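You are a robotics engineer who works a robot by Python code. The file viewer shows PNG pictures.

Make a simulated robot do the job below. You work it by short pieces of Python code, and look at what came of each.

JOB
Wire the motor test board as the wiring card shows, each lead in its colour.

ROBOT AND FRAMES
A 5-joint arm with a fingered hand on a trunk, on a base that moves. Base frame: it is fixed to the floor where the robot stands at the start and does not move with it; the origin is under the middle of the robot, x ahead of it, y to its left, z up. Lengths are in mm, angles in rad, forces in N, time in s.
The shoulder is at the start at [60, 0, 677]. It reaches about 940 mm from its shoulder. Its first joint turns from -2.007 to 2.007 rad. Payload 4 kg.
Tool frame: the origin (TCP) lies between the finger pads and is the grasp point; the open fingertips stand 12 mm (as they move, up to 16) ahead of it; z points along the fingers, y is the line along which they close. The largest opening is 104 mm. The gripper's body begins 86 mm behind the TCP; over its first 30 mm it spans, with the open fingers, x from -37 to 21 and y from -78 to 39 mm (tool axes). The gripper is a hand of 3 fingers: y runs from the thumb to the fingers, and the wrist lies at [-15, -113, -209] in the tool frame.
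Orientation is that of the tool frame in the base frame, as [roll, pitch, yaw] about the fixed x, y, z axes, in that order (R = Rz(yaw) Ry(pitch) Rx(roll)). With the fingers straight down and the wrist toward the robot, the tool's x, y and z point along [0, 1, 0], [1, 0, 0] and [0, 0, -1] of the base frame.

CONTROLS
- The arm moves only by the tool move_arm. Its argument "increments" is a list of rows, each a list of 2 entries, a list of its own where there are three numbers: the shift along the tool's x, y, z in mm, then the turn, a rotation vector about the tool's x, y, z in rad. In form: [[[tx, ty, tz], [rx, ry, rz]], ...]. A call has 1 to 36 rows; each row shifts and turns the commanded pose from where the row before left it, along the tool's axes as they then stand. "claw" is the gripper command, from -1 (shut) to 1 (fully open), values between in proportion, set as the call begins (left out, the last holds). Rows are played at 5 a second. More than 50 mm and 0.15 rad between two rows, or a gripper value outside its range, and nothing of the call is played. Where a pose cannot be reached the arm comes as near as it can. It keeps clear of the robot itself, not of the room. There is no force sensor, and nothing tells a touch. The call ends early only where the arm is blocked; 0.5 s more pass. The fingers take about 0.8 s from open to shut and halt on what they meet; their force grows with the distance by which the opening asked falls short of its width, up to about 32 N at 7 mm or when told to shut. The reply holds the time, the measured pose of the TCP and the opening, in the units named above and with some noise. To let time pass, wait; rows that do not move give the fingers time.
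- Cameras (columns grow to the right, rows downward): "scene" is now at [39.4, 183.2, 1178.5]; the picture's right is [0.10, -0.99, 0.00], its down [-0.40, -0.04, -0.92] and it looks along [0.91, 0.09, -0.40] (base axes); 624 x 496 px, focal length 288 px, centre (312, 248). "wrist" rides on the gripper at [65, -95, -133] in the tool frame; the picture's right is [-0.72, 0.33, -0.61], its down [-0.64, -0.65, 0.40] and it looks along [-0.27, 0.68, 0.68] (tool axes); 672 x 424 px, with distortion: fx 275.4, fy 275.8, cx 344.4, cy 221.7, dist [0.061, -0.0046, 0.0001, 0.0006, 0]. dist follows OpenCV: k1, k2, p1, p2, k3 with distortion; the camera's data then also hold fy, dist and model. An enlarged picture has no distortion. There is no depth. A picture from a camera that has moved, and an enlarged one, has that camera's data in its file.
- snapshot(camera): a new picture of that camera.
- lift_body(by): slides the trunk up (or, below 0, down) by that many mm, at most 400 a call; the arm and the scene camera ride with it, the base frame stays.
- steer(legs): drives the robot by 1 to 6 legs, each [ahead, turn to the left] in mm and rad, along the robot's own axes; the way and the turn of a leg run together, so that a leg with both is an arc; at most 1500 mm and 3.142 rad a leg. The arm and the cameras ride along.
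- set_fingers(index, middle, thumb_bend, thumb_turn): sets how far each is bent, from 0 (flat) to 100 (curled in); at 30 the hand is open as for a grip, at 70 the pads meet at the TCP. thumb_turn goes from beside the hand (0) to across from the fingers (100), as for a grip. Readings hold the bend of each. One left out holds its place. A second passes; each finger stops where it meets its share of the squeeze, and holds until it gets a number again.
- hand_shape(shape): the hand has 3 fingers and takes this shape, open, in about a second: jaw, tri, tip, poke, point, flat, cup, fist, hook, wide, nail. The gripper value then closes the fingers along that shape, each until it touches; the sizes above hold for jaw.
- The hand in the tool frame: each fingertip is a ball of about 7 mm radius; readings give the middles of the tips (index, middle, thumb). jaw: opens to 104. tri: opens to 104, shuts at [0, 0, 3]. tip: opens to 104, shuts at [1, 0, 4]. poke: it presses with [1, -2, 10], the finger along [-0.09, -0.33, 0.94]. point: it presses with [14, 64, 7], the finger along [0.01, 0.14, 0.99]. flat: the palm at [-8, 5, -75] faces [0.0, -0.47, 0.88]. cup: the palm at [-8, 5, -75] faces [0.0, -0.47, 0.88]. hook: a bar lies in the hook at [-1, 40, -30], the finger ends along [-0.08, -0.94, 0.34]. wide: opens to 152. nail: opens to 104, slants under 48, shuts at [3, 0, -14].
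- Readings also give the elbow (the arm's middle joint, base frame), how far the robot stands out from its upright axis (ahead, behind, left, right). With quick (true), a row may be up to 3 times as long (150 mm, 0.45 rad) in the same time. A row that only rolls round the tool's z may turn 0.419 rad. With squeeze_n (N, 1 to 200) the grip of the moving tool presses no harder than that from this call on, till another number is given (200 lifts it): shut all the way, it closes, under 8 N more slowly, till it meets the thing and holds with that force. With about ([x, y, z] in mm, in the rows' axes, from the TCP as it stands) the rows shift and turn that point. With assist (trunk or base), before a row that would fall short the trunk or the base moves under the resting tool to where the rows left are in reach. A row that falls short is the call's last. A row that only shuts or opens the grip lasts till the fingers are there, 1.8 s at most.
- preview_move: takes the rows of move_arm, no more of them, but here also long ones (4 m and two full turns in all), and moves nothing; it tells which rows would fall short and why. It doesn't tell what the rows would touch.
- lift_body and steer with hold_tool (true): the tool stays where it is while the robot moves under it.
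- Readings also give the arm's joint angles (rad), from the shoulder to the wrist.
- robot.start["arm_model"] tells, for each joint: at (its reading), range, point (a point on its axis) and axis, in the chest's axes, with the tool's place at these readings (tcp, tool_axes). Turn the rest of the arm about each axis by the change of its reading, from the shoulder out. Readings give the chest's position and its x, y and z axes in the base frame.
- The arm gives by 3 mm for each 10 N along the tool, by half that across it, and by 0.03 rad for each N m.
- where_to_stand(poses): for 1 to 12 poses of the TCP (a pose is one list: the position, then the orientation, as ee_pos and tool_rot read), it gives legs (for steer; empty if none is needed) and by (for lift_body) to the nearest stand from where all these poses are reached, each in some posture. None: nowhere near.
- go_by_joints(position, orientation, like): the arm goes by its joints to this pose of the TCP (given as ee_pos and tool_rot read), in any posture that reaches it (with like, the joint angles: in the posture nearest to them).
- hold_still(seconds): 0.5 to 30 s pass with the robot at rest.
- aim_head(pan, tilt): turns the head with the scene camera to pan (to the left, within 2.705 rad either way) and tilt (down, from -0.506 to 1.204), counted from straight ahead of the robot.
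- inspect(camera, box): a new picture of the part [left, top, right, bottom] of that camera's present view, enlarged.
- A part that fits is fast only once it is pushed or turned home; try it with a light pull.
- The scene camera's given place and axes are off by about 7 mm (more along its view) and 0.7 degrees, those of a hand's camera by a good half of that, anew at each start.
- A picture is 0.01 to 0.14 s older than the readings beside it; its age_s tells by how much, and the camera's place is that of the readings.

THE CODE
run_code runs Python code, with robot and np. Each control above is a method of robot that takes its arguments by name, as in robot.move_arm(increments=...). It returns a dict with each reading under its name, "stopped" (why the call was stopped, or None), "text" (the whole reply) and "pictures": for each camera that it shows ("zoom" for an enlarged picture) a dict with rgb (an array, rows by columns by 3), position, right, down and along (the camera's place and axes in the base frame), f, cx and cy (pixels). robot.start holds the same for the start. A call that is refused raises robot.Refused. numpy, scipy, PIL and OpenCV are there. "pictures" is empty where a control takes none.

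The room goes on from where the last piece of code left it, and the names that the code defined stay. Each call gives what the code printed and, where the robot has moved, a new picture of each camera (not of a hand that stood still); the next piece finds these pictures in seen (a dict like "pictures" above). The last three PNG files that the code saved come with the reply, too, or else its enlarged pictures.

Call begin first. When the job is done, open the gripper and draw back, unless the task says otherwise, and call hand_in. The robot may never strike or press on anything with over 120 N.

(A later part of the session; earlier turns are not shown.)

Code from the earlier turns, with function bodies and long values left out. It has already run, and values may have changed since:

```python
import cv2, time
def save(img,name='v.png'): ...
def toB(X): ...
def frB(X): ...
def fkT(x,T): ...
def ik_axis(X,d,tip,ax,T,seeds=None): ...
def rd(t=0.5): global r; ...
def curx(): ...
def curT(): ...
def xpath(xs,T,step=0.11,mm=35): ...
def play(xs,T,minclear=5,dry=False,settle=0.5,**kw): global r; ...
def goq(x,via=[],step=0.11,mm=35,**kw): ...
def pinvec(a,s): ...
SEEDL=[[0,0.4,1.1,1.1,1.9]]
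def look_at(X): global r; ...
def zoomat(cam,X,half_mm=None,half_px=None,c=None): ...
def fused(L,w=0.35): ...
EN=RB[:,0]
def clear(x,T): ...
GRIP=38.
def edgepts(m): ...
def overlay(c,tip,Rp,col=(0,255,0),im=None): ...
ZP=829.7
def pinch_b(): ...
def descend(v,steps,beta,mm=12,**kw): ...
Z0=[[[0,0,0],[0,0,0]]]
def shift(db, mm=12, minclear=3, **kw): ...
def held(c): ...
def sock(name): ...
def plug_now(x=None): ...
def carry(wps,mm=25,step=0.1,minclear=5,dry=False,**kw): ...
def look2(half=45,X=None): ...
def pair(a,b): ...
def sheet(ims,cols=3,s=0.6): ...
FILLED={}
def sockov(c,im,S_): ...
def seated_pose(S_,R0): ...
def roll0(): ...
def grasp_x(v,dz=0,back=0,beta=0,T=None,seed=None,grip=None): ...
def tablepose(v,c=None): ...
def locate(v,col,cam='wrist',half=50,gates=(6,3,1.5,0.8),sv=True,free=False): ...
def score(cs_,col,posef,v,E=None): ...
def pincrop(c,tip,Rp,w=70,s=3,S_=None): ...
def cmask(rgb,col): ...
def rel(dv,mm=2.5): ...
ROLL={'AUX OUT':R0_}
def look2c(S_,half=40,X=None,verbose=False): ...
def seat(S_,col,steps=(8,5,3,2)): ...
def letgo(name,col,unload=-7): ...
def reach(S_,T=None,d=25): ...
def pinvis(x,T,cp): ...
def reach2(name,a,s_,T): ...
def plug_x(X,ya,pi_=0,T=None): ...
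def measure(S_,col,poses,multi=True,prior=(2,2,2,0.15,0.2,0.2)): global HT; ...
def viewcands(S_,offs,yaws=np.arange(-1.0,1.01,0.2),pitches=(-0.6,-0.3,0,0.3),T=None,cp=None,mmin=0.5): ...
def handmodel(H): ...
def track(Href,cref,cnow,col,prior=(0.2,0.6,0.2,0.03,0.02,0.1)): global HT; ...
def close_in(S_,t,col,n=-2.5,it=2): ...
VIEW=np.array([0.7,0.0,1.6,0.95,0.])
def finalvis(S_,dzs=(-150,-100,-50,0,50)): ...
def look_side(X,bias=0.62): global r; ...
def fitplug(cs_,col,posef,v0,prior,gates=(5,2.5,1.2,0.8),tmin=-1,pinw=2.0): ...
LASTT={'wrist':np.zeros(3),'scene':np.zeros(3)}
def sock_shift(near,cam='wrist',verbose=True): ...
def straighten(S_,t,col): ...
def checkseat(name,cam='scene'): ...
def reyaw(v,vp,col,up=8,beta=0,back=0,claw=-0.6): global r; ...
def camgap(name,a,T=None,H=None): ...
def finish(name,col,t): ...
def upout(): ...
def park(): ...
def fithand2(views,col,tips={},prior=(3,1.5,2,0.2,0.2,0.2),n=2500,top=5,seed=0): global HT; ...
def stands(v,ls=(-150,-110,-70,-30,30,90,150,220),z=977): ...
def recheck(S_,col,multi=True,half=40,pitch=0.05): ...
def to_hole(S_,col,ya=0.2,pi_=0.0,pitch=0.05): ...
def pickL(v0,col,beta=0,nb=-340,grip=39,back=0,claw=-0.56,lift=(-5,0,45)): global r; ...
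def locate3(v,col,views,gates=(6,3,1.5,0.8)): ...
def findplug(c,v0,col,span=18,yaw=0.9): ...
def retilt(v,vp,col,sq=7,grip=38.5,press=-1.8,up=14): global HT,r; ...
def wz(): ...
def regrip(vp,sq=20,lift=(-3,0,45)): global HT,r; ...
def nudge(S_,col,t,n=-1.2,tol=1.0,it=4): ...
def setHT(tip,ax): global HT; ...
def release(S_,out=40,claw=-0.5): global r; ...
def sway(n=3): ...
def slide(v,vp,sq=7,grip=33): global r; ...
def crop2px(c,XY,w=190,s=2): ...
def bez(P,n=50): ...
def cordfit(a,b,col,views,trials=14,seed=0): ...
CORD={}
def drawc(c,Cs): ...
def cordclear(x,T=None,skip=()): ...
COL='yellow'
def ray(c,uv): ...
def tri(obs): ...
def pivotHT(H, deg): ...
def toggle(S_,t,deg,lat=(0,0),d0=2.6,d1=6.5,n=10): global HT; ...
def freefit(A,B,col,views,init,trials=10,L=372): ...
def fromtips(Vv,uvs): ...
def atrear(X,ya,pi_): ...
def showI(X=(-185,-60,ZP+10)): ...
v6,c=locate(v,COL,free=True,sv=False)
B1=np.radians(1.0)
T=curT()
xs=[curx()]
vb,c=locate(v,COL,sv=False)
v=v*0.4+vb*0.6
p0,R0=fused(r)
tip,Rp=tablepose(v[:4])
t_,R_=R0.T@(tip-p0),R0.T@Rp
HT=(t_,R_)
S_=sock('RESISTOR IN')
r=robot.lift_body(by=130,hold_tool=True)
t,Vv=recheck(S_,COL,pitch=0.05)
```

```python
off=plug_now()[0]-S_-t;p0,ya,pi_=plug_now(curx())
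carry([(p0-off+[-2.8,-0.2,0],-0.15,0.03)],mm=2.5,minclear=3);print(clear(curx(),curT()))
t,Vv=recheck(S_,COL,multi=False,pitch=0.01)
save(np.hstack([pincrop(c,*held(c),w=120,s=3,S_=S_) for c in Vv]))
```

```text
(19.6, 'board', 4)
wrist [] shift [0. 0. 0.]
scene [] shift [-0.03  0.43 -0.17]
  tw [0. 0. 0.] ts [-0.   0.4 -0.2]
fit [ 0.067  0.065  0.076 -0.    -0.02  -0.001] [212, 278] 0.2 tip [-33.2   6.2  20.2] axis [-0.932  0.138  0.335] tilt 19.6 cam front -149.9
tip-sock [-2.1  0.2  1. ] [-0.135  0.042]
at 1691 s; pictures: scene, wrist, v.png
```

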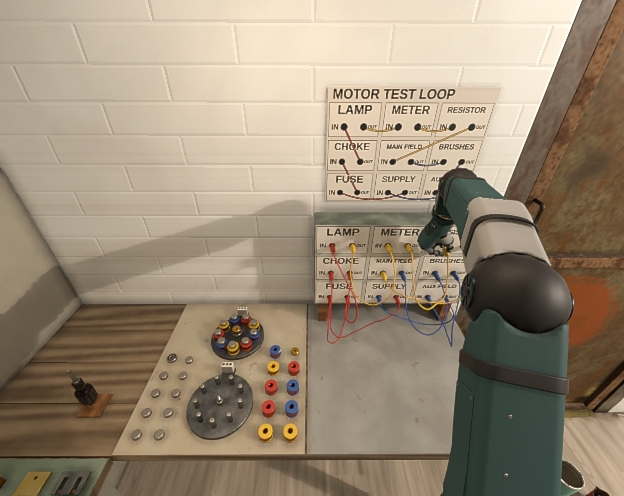

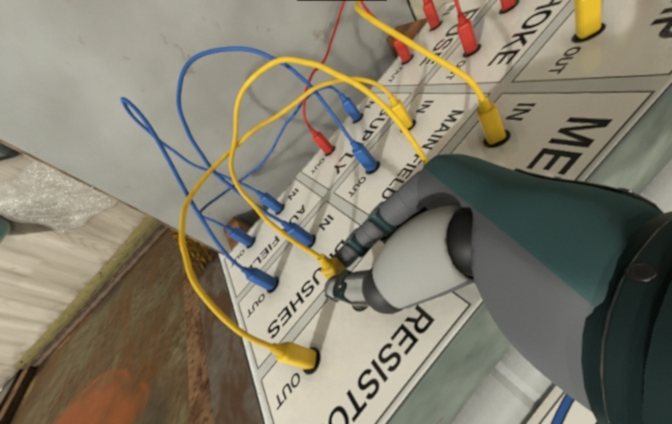

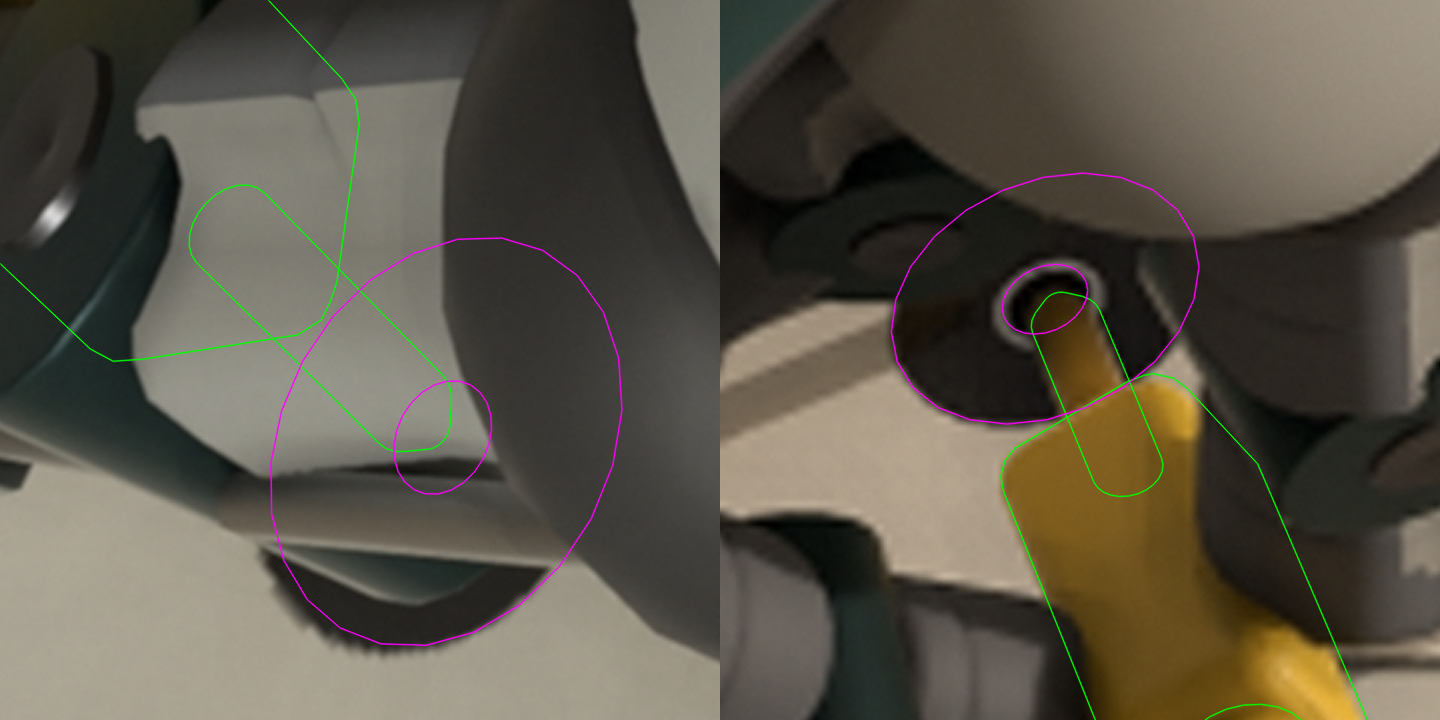

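```python
off=plug_now()[0]-S_-t;rel(np.array([-1.8,-0.2,0.2])-off,mm=0.8);print((plug_now()[0]-S_-t).round(1))
toggle(S_,t,8,lat=(-0.2,0.1),n=6)
Vv=look2c(S_,40);save(pair(*[sockov(c,overlay(c,*held(c)),S_) for c in Vv]))
cz=zoomat('scene',frB(S_+[-8,0,0]),half_mm=22);save((255*(cz['rgb']/255.)**0.6).astype('u1'),'b.png')
```

```text
[-2.2 -0.6  0.4]
tilt now 27.5 [ 6.2  0.5 -1.9] [-0.006 -0.004] 4.5 [[1.2, 11.5, 4.2], [-8.1, -2.1, -59.1], [-2.0, -10.9, 3.1]]
wrist [] shift [0. 0. 0.]
scene [] shift [-0.03  0.43 -0.17]
  tw [0. 0. 0.] ts [-0.   0.4 -0.2]
at 1696 s; pictures: scene, wrist, v.png, b.png
```

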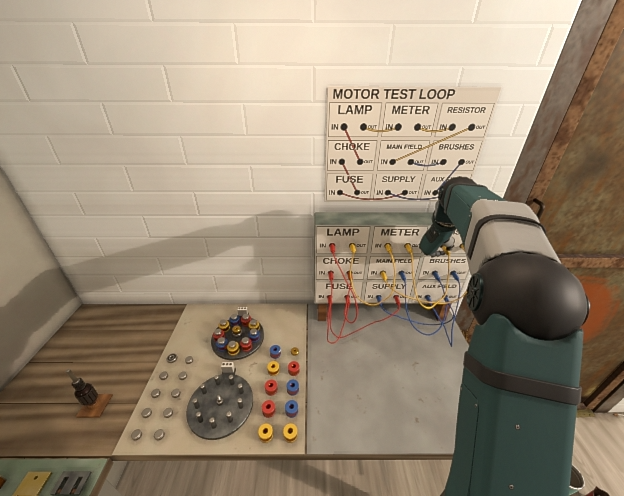

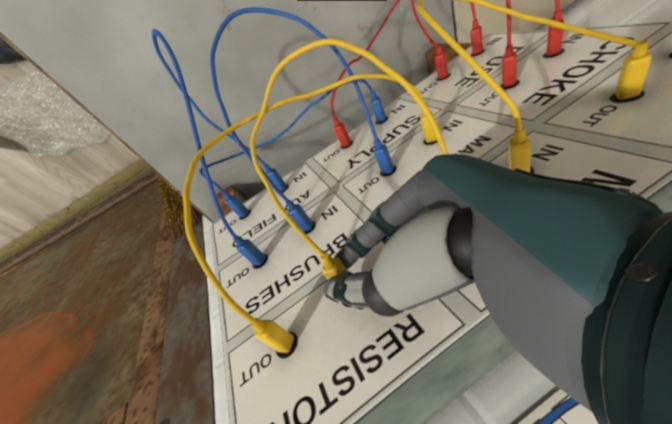

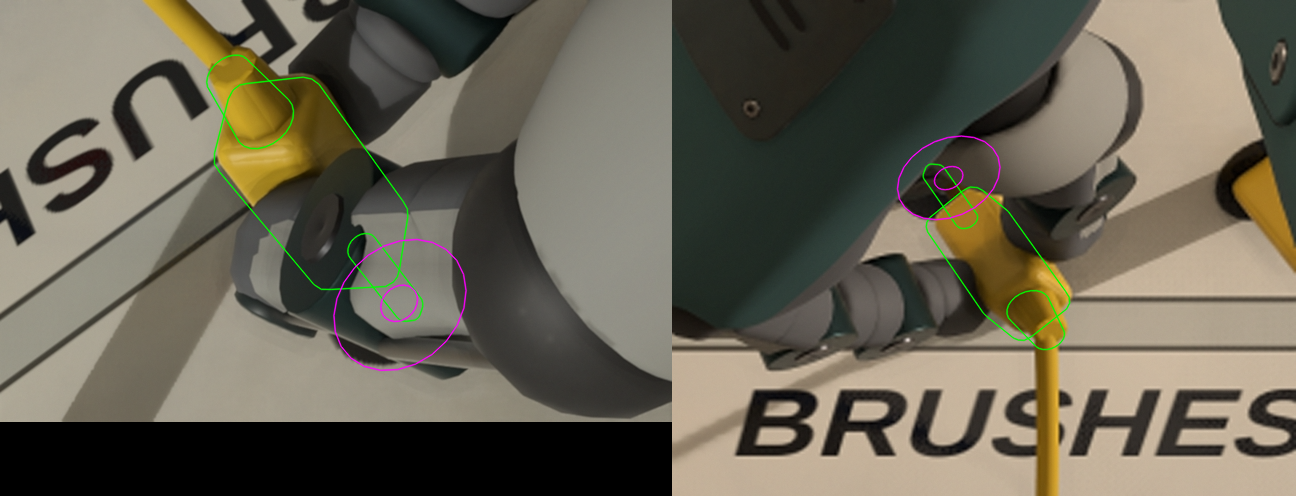

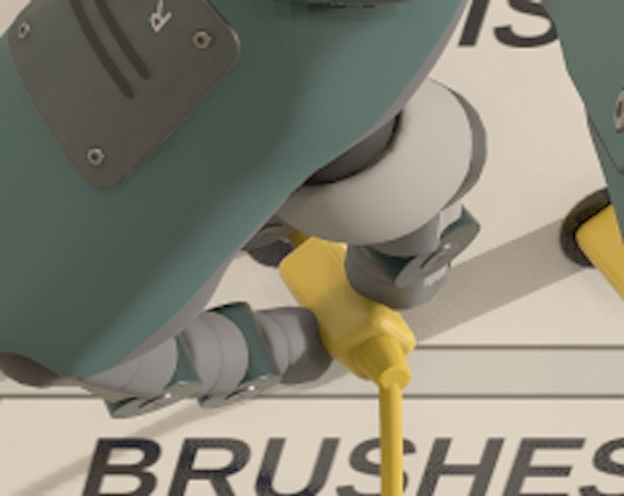

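```python
Hs=HT;fithand2(Vv,COL,prior=(2,1.5,1.5,0.15,0.08,0.08),n=1500,top=5);print('free',(plug_now()[0]-S_-t).round(1),np.round(plug_now()[1:],3))
R0_=roll0();pf=seated_pose(S_,R0_);E=[edgepts(cmask(c['rgb'],COL))[::3] for c in Vv];best=None
for d0 in (2,4,6):
  for a in (-0.05,0,0.05):
    for b in (-0.05,0,0.05):
        vv,cnt,rms=fitplug(Vv,COL,pf,[d0,0,0,0,a,b],[3,0.3,0.3,0.1,0.05,0.05],(2,1.2,0.8),0.3);s=score(Vv,COL,pf,vv,E)
        if best is None or s>best[0]: best=(s,vv,cnt,rms)
print(best);tip,Rp=pf(best[1]);p,R=Vv[0]['tool'];HT=(R.T@(tip-p),R.T@Rp)
print('tip-sock',(plug_now()[0]-S_-t).round(1),np.round(plug_now()[1:],3),'tilt %.1f'%np.degrees(np.arcsin(HT[1][2,0])),reach(S_))
save(pair(*[overlay(c,*held(c)) for c in Vv]))
```

```text
fit2 29.1 [-2.269 -1.499  1.834  0.019  0.006 -0.028] [202, 207] 0.2 tip [-30.3   3.6  22.3] axis [-0.878  0.11   0.466] tilt 27.8 grip 36.1
free [3.9 0.2 1.2] [-0.028  0.014]
(np.float64(28.529556414216984), array([ 3.665, -0.048,  0.141,  0.009,  0.016, -0.038]), [200, 125], 0.19746007814336314)
tip-sock [ 3.7 -0.2  0.1] [-0.038 -0.016] tilt 29.4 (array([ 0.25,  0.57,  1.17,  0.9 , -2.08]), np.float64(0.02), (7.9, 'board', 0))
at 1696 s; pictures: v.png
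```

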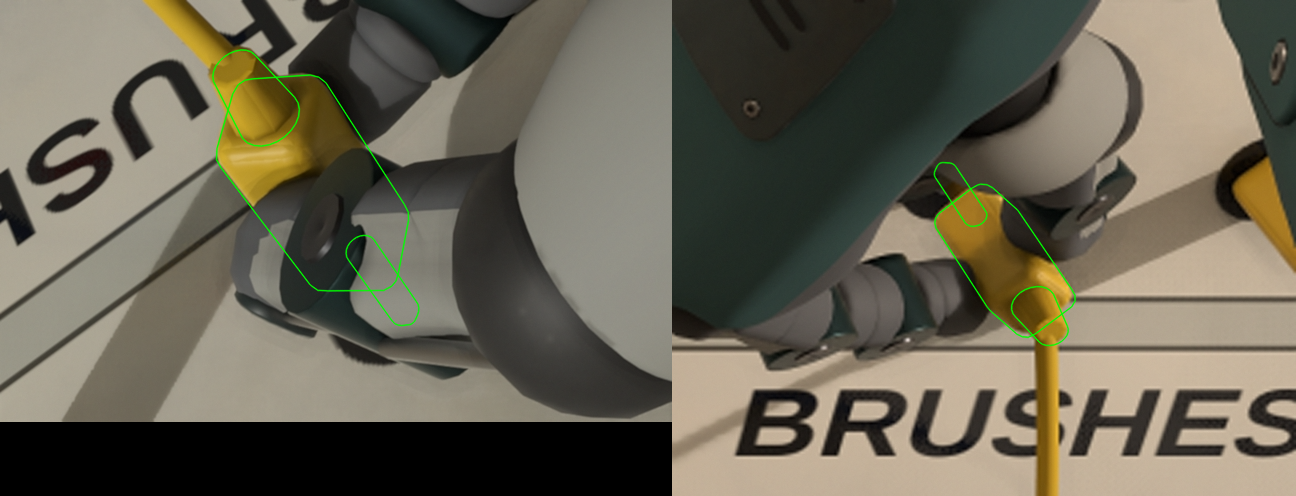

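```python
off=plug_now()[0]-(S_+t);p0,ya,pi_=plug_now(curx());_,yb,pb=plug_now();base=p0-off
carry([(base+[5,0,0],ya-yb*0.5,pi_-pb*0.5),(base+[6.5,0,0],ya-yb,pi_-pb)],mm=1.0,step=0.02,minclear=0)
r=robot.move_arm(increments=Z0*2,claw=-1,squeeze_n=19);sway(2)
print((plug_now()[0]-S_-t).round(1),np.round(plug_now()[1:],3),r['fingertips'])
d=seat(S_,COL,(8,5,3,2))
```

```text
thumb x [-4.7, -3.5] 3.1
[ 7.2  1.2 -0.3] [ 0.005 -0.003] [[1.1, 9.5, 3.7], [-8.1, -2.1, -59.1], [-3.5, -10.2, 2.9]]
push 8 -> [14.   0.8  2.1] 0.006 -0.0 3.5 [2.2, 9.4, 4.1] [1.6, -9.8, 3.5]
push 5 -> [17.9  0.8  1.8] 0.005 0.001 2.8 [2.2, 9.4, 4.1] [-0.4, -10.4, 3.3]
push 3 -> [19.  -0.   1.5] 0.006 -0.002 3.7 [2.2, 9.4, 4.1] [-0.4, -10.4, 3.3]
push 2 -> [18.9  0.3  1.6] 0.006 -0.003 3.8 [2.2, 9.4, 4.1] [-0.4, -10.4, 3.3]
depth [16.49 -0.01 -0.25  0.04 -0.02  0.01] [244, 112] 0.18
at 1705 s; pictures: scene, wrist, v.png
```

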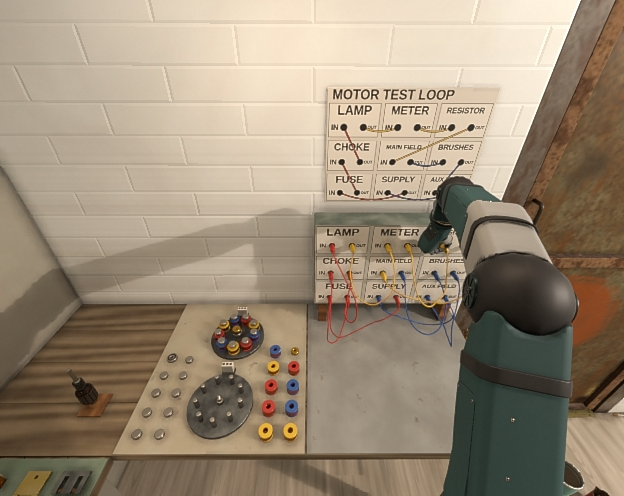

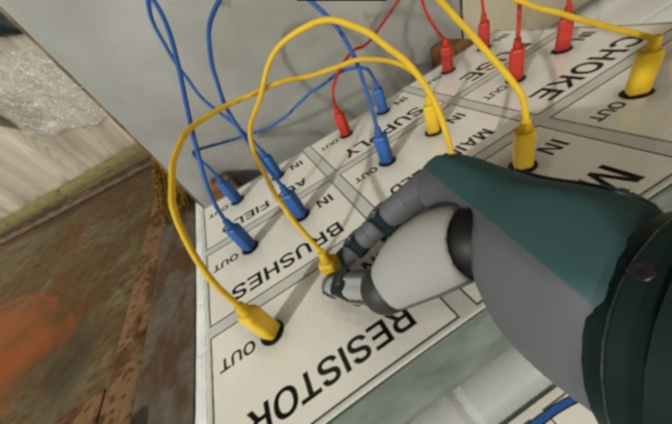

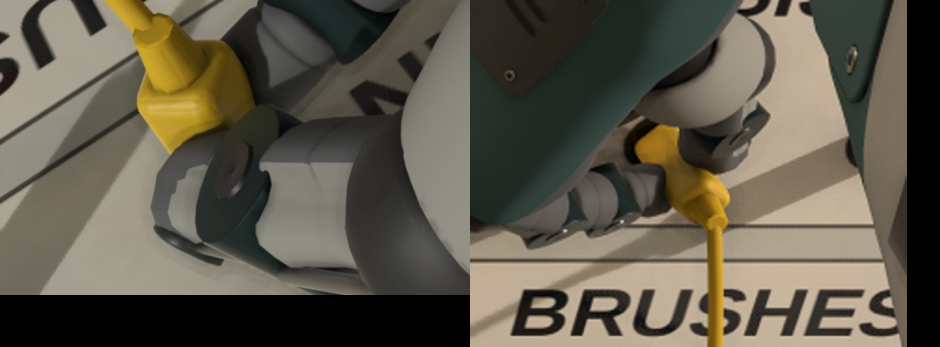

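```python
letgo('RESISTOR IN',COL)
upout();goq(VIEW,minclear=20)
look_at(frB([0,0,1200]));rd()
c=zoomat('scene',frB([-40,0,1230]),half_mm=400);save(c['rgb'],'b.png');print(len(FILLED),FILLED)
```

```text
push -7 -> [17.6  0.4  2. ] 0.005 0.004 3.7 [2.2, 9.4, 4.1] [-1.6, -9.9, 3.3]
open 26.4 [[0.3, 19.7, 4.4], [-8.8, -4.1, -47.3], [0.2, -20.1, 3.0]] tip
wrist [] shift [0. 0. 0.]
scene [] shift [-0.03  0.43 -0.17]
  tw [0. 0. 0.] ts [-0.   0.4 -0.2]
depth [17.75 -0.11 -0.08  0.06 -0.01  0.01] [246, 161] 0.17
18 {'SUPPLY IN': 'blue', 'AUX OUT': 'blue', 'SUPPLY OUT': 'red', 'FUSE IN': 'red', 'AUX IN': 'blue', 'BRUSHES OUT': 'blue', 'CHOKE IN': 'red', 'FUSE OUT': 'red', 'MAIN OUT': 'blue', 'BRUSHES IN': 'blue', 'MAIN IN': 'yellow', 'RESISTOR OUT': 'yellow', 'CHOKE OUT': 'red', 'LAMP IN': 'red', 'METER IN': 'yellow', 'LAMP OUT': 'yellow', 'METER OUT': 'yellow', 'RESISTOR IN': 'yellow'}
at 1720 s; pictures: scene, wrist, a.png, b.png
```

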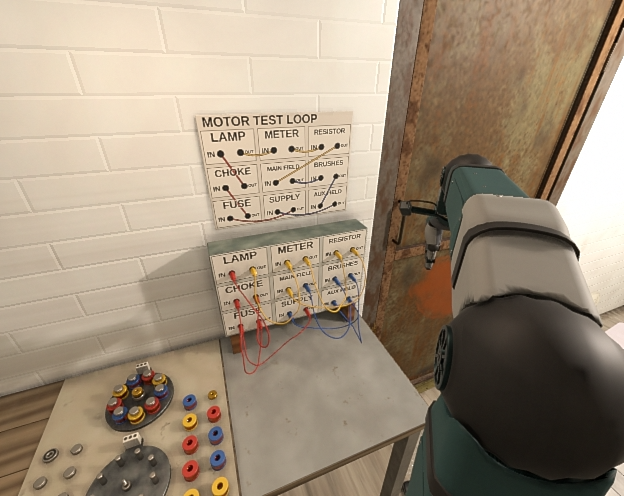

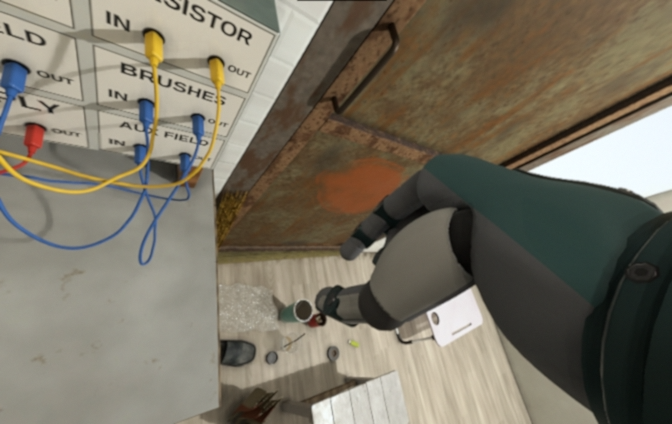

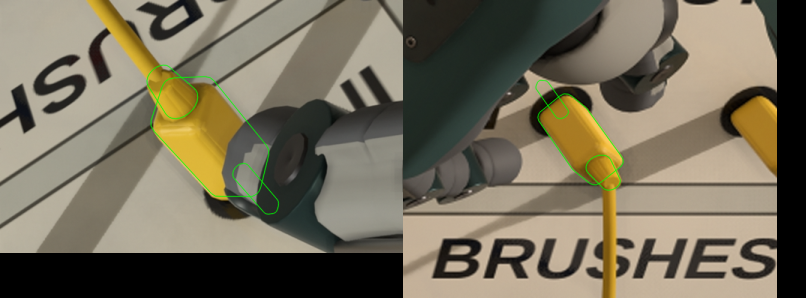

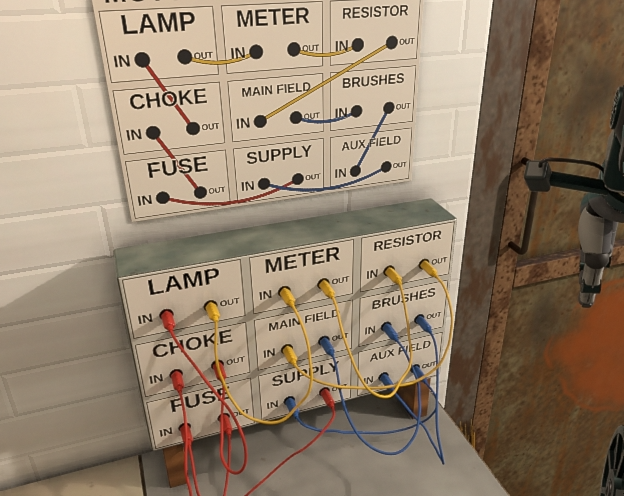

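```python
look_at(frB([0,0,1050]));rd()
order=[p+' '+s for p in ('LAMP','METER','RESISTOR','CHOKE','MAIN','BRUSHES','FUSE','SUPPLY','AUX') for s in ('IN','OUT')]
ims=[]
for n in order:
    try: ims.append(checkseat(n)['rgb'])
    except Exception as e: print(n,'err',e)
save(sheet(ims,6,0.4),'a.png')
T=curT();ax=pinvec(28,1);GZ={}
def gz(l,z=1225,n=-25): 
    x,e=ik_axis(frB([n,l,z]),EN,ax*38+[0,0,4],ax,T,SEEDL);return x,e
for l_ in (-60,110):
    x,e=gz(l_);print(x.round(2),round(e,2),clear(x,T),toB(fkT(x,T)[0]+fkT(x,T)[1]@[65,-95,-133]).round())
```

```text
scene [] shift [-0.03  0.43 -0.17]
LAMP IN depth 14.9 [125] 0.3
scene [] shift [-0.03  0.43 -0.17]
LAMP OUT depth 18.4 [143] 0.33
scene [] shift [-0.03  0.43 -0.17]
METER IN depth 17.0 [166] 0.25
scene [] shift [-0.03  0.43 -0.17]
METER OUT depth 16.4 [139] 0.18
scene [] shift [-0.03  0.43 -0.17]
RESISTOR IN depth 15.9 [150] 0.24
scene [] shift [-0.03  0.43 -0.17]
RESISTOR OUT depth 16.1 [150] 0.19
scene [] shift [-0.03  0.43 -0.17]
CHOKE IN depth 17.2 [157] 0.25
scene [] shift [-0.03  0.43 -0.17]
CHOKE OUT depth 16.8 [141] 0.26
scene [] shift [-0.03  0.43 -0.17]
MAIN IN depth 17.1 [152] 0.23
scene [] shift [-0.03  0.43 -0.17]
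MAIN OUT depth 17.0 [152] 0.22
scene [] shift [-0.03  0.43 -0.17]
BRUSHES IN depth 16.8 [159] 0.26
scene [] shift [-0.03  0.43 -0.17]
BRUSHES OUT depth 16.9 [141] 0.18
scene [] shift [-0.03  0.43 -0.17]
FUSE IN depth 15.8 [137] 0.35
scene [] shift [-0.03  0.43 -0.17]
FUSE OUT depth 15.6 [119] 0.25
scene [] shift [-0.03  0.43 -0.17]
SUPPLY IN depth 15.9 [164] 0.25
scene [] shift [-0.03  0.43 -0.17]
SUPPLY OUT depth 17.4 [155] 0.23
scene [] shift [-0.03  0.43 -0.17]
AUX IN depth 17.6 [118] 0.3
scene [] shift [-0.03  0.43 -0.17]
AUX OUT depth 18.3 [109] 0.26
[0.29 0.36 1.25 1.13 1.57] 0.01 (56.0, 'board', 0) [ -70.  -65. 1404.]
[0.   0.29 1.36 1.11 1.88] 0.01 (56.0, 'board', 0) [ -70.   84. 1402.]
at 1722 s; pictures: scene, wrist, a.png
```

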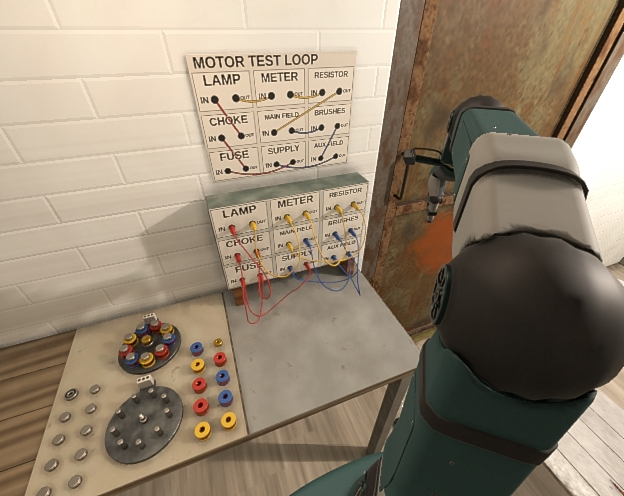

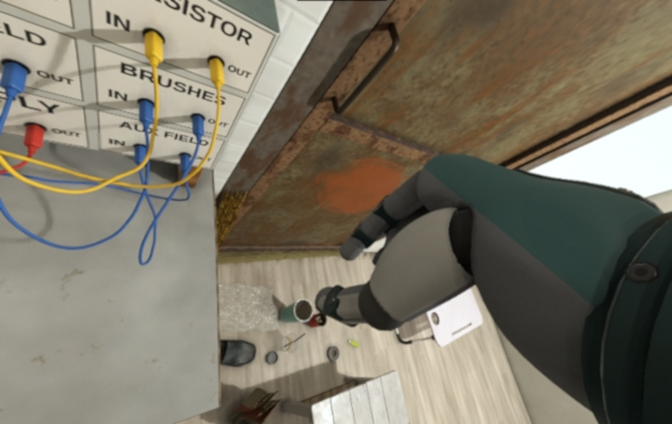

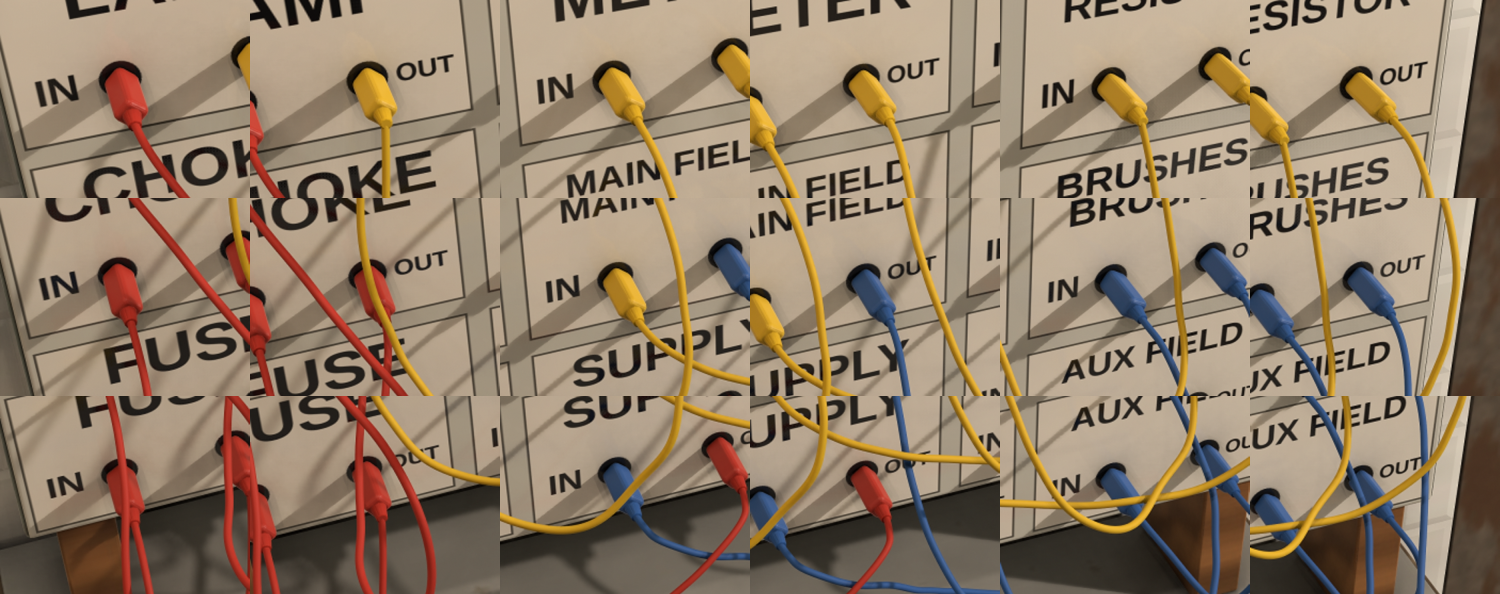

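```python
def gzlook(names):
    out={}
    for n in names:
        Sx=sock(n)
        try:
            c=zoomat('wrist',frB(Sx+[-16,0,0]),half_mm=32)
            vv,cnt,rms=fitplug([c],FILLED[n],seated_pose(Sx,ROLL.get(n,np.eye(3))),[16,0,0,0,0,0],[4,0.8,0.1,0.3,0.005,0.02],(3,1.5,0.8),0.4)
            im=c['rgb'].copy();cv2.putText(im,n,(8,34),cv2.FONT_HERSHEY_SIMPLEX,1.1,(0,160,0),3);out[n]=im;print(n,'%.1f'%vv[0],cnt,round(rms,2))
        except Exception as e: print(n,'err',e)
    return out
xa,_=gz(-70,1225,-18);xb,_=gz(100,1225,-18);xm,_=gz(-100,1260,-120)
goq(xa,via=[xm],minclear=25)
ga=gzlook([n for n in order if sock(n)[1]<0]);save(sheet(list(ga.values()),3,0.7),'a.png')
goq(xb,minclear=25)
gb=gzlook([n for n in order if sock(n)[1]>0]);save(sheet(list(gb.values()),3,0.7),'b.png')
```

```text
METER OUT 16.5 [501] 0.15
RESISTOR IN 16.2 [400] 0.13
RESISTOR OUT 16.5 [427] 0.17
MAIN OUT 16.7 [356] 0.15
BRUSHES IN 16.2 [520] 0.19
BRUSHES OUT 16.4 [400] 0.14
SUPPLY OUT 18.5 [178] 0.19
AUX IN 16.8 [481] 0.18
AUX OUT 16.9 [323] 0.15
LAMP IN 17.2 [421] 0.13
LAMP OUT 16.7 [452] 0.12
METER IN 16.6 [413] 0.14
CHOKE IN 17.4 [501] 0.12
CHOKE OUT 17.2 [428] 0.2
MAIN IN 17.0 [435] 0.13
FUSE IN 19.1 [336] 0.13
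FUSE OUT 17.5 [301] 0.14
SUPPLY IN 17.1 [310] 0.14
at 1728 s; pictures: scene, wrist, a.png, b.png
```

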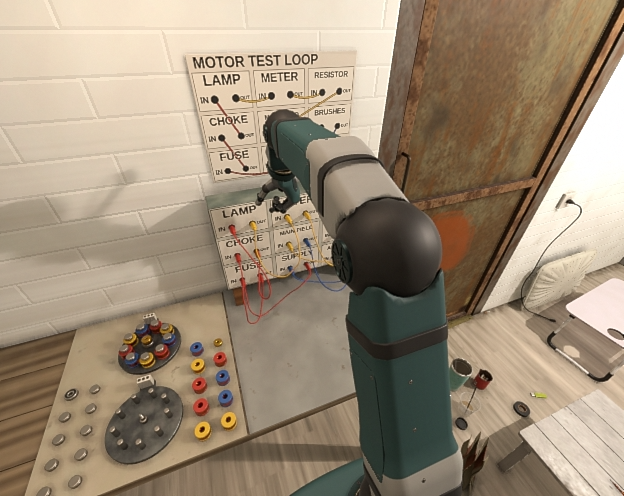

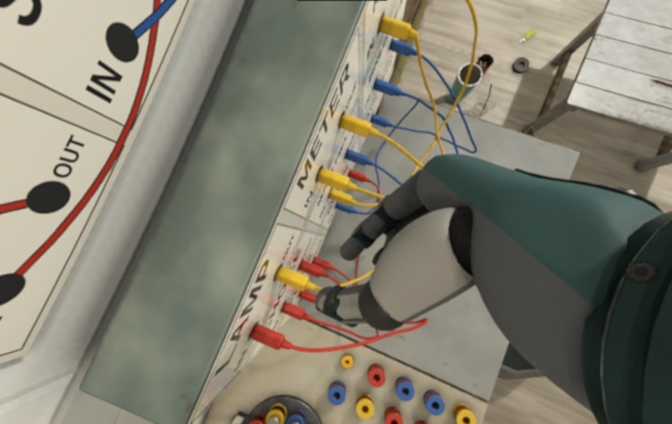

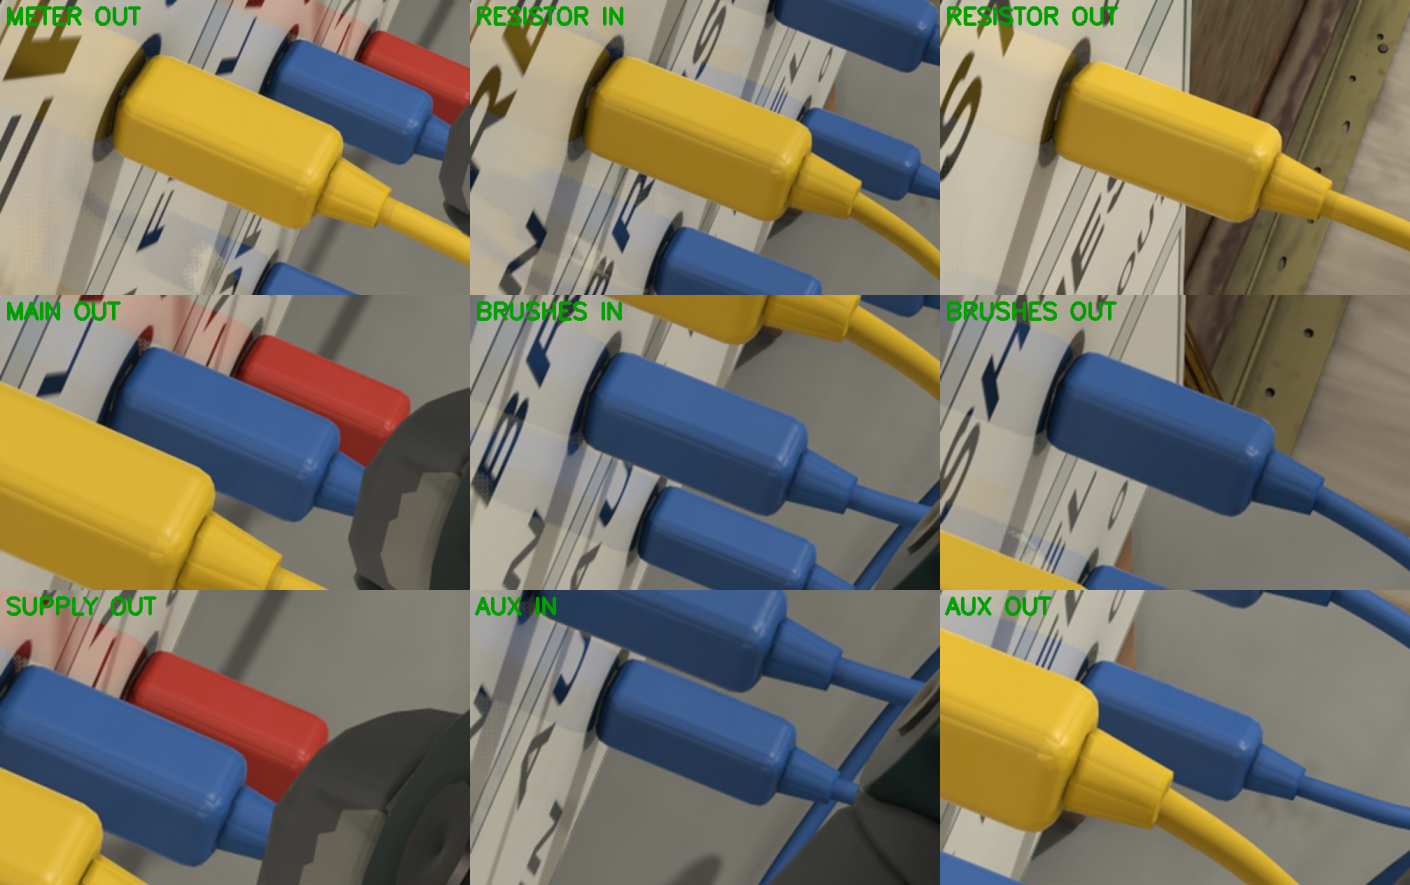

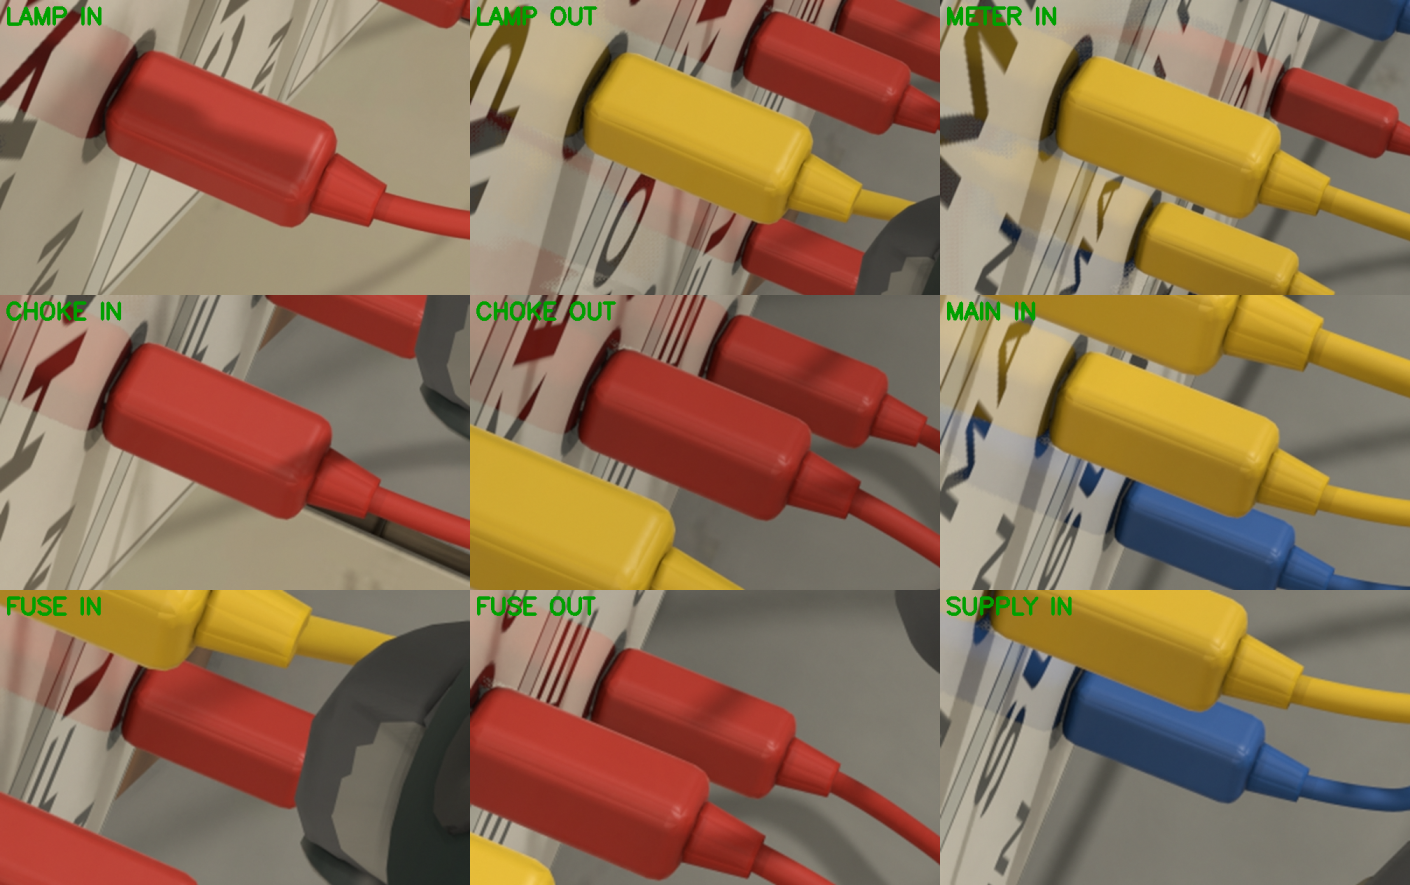

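```python
xm,_=gz(60,1260,-140);goq(VIEW,via=[xm],minclear=25)
r=robot.move_arm(increments=Z0,claw=1);rd(3);print(r['width'],toB(fused(r)[0]).round())
look_at(frB([0,20,1200]));rd()
card=zoomat('scene',frB([68,0,1410]),half_mm=260)['rgb'];board=zoomat('scene',frB([-60,0,1030]),half_mm=270)['rgb']
save(pair(card,board),'a.png')
look_at(frB([-250,250,830]));rd()
save(pair(zoomat('scene',frB([-200,470,840]),half_mm=280)['rgb'],robot.start['pictures']['scene']['rgb']),'b.png')
```

```text
98.9 [-277. -226. 1262.]
at 1744 s; pictures: scene, wrist, a.png, b.png
```

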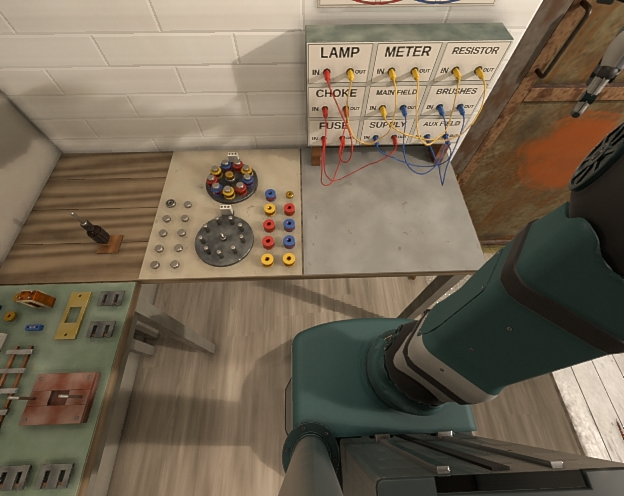

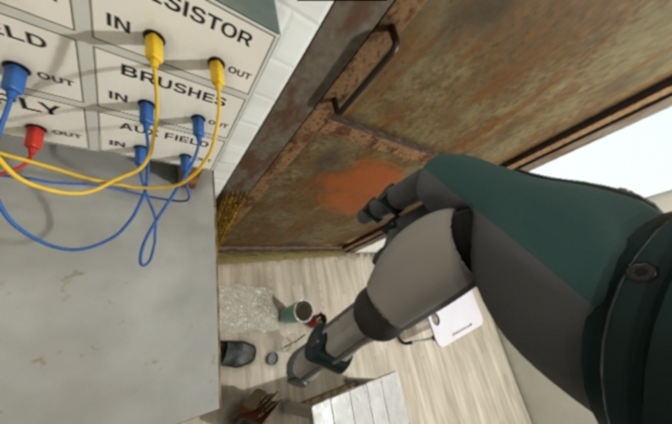

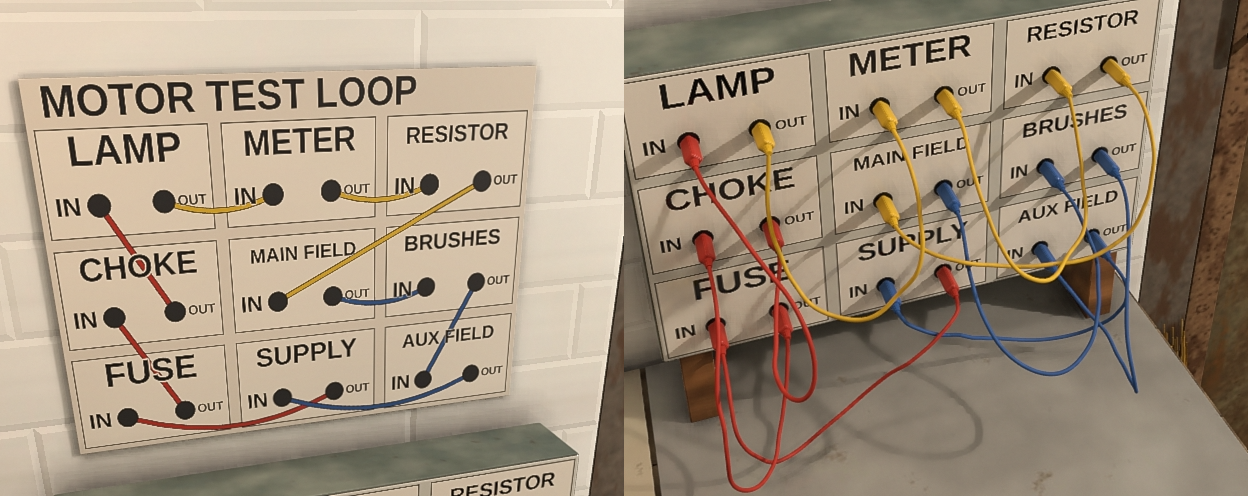

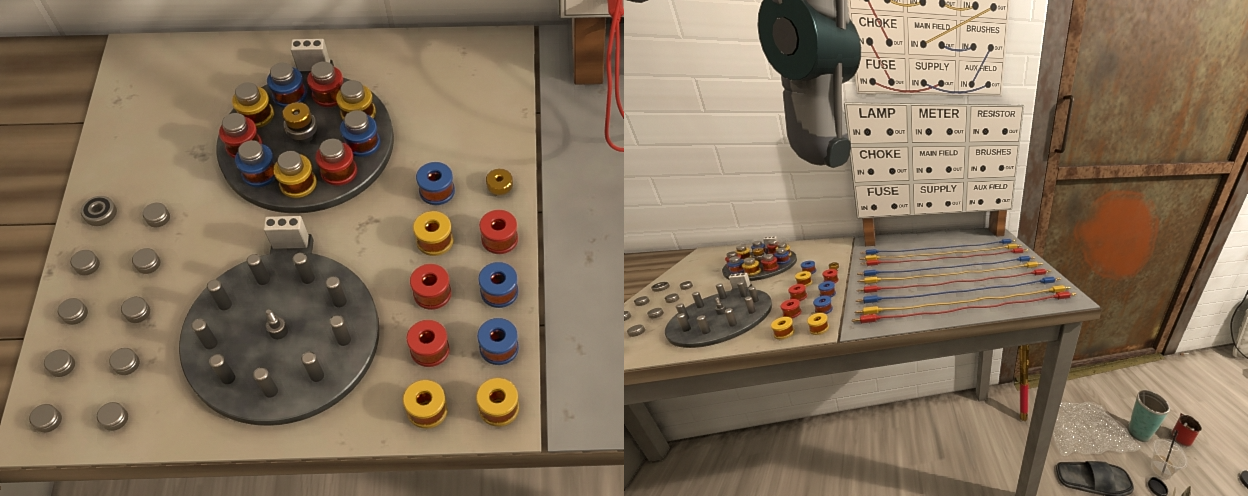

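Request:
hand_in()

```text
Handed in.
```

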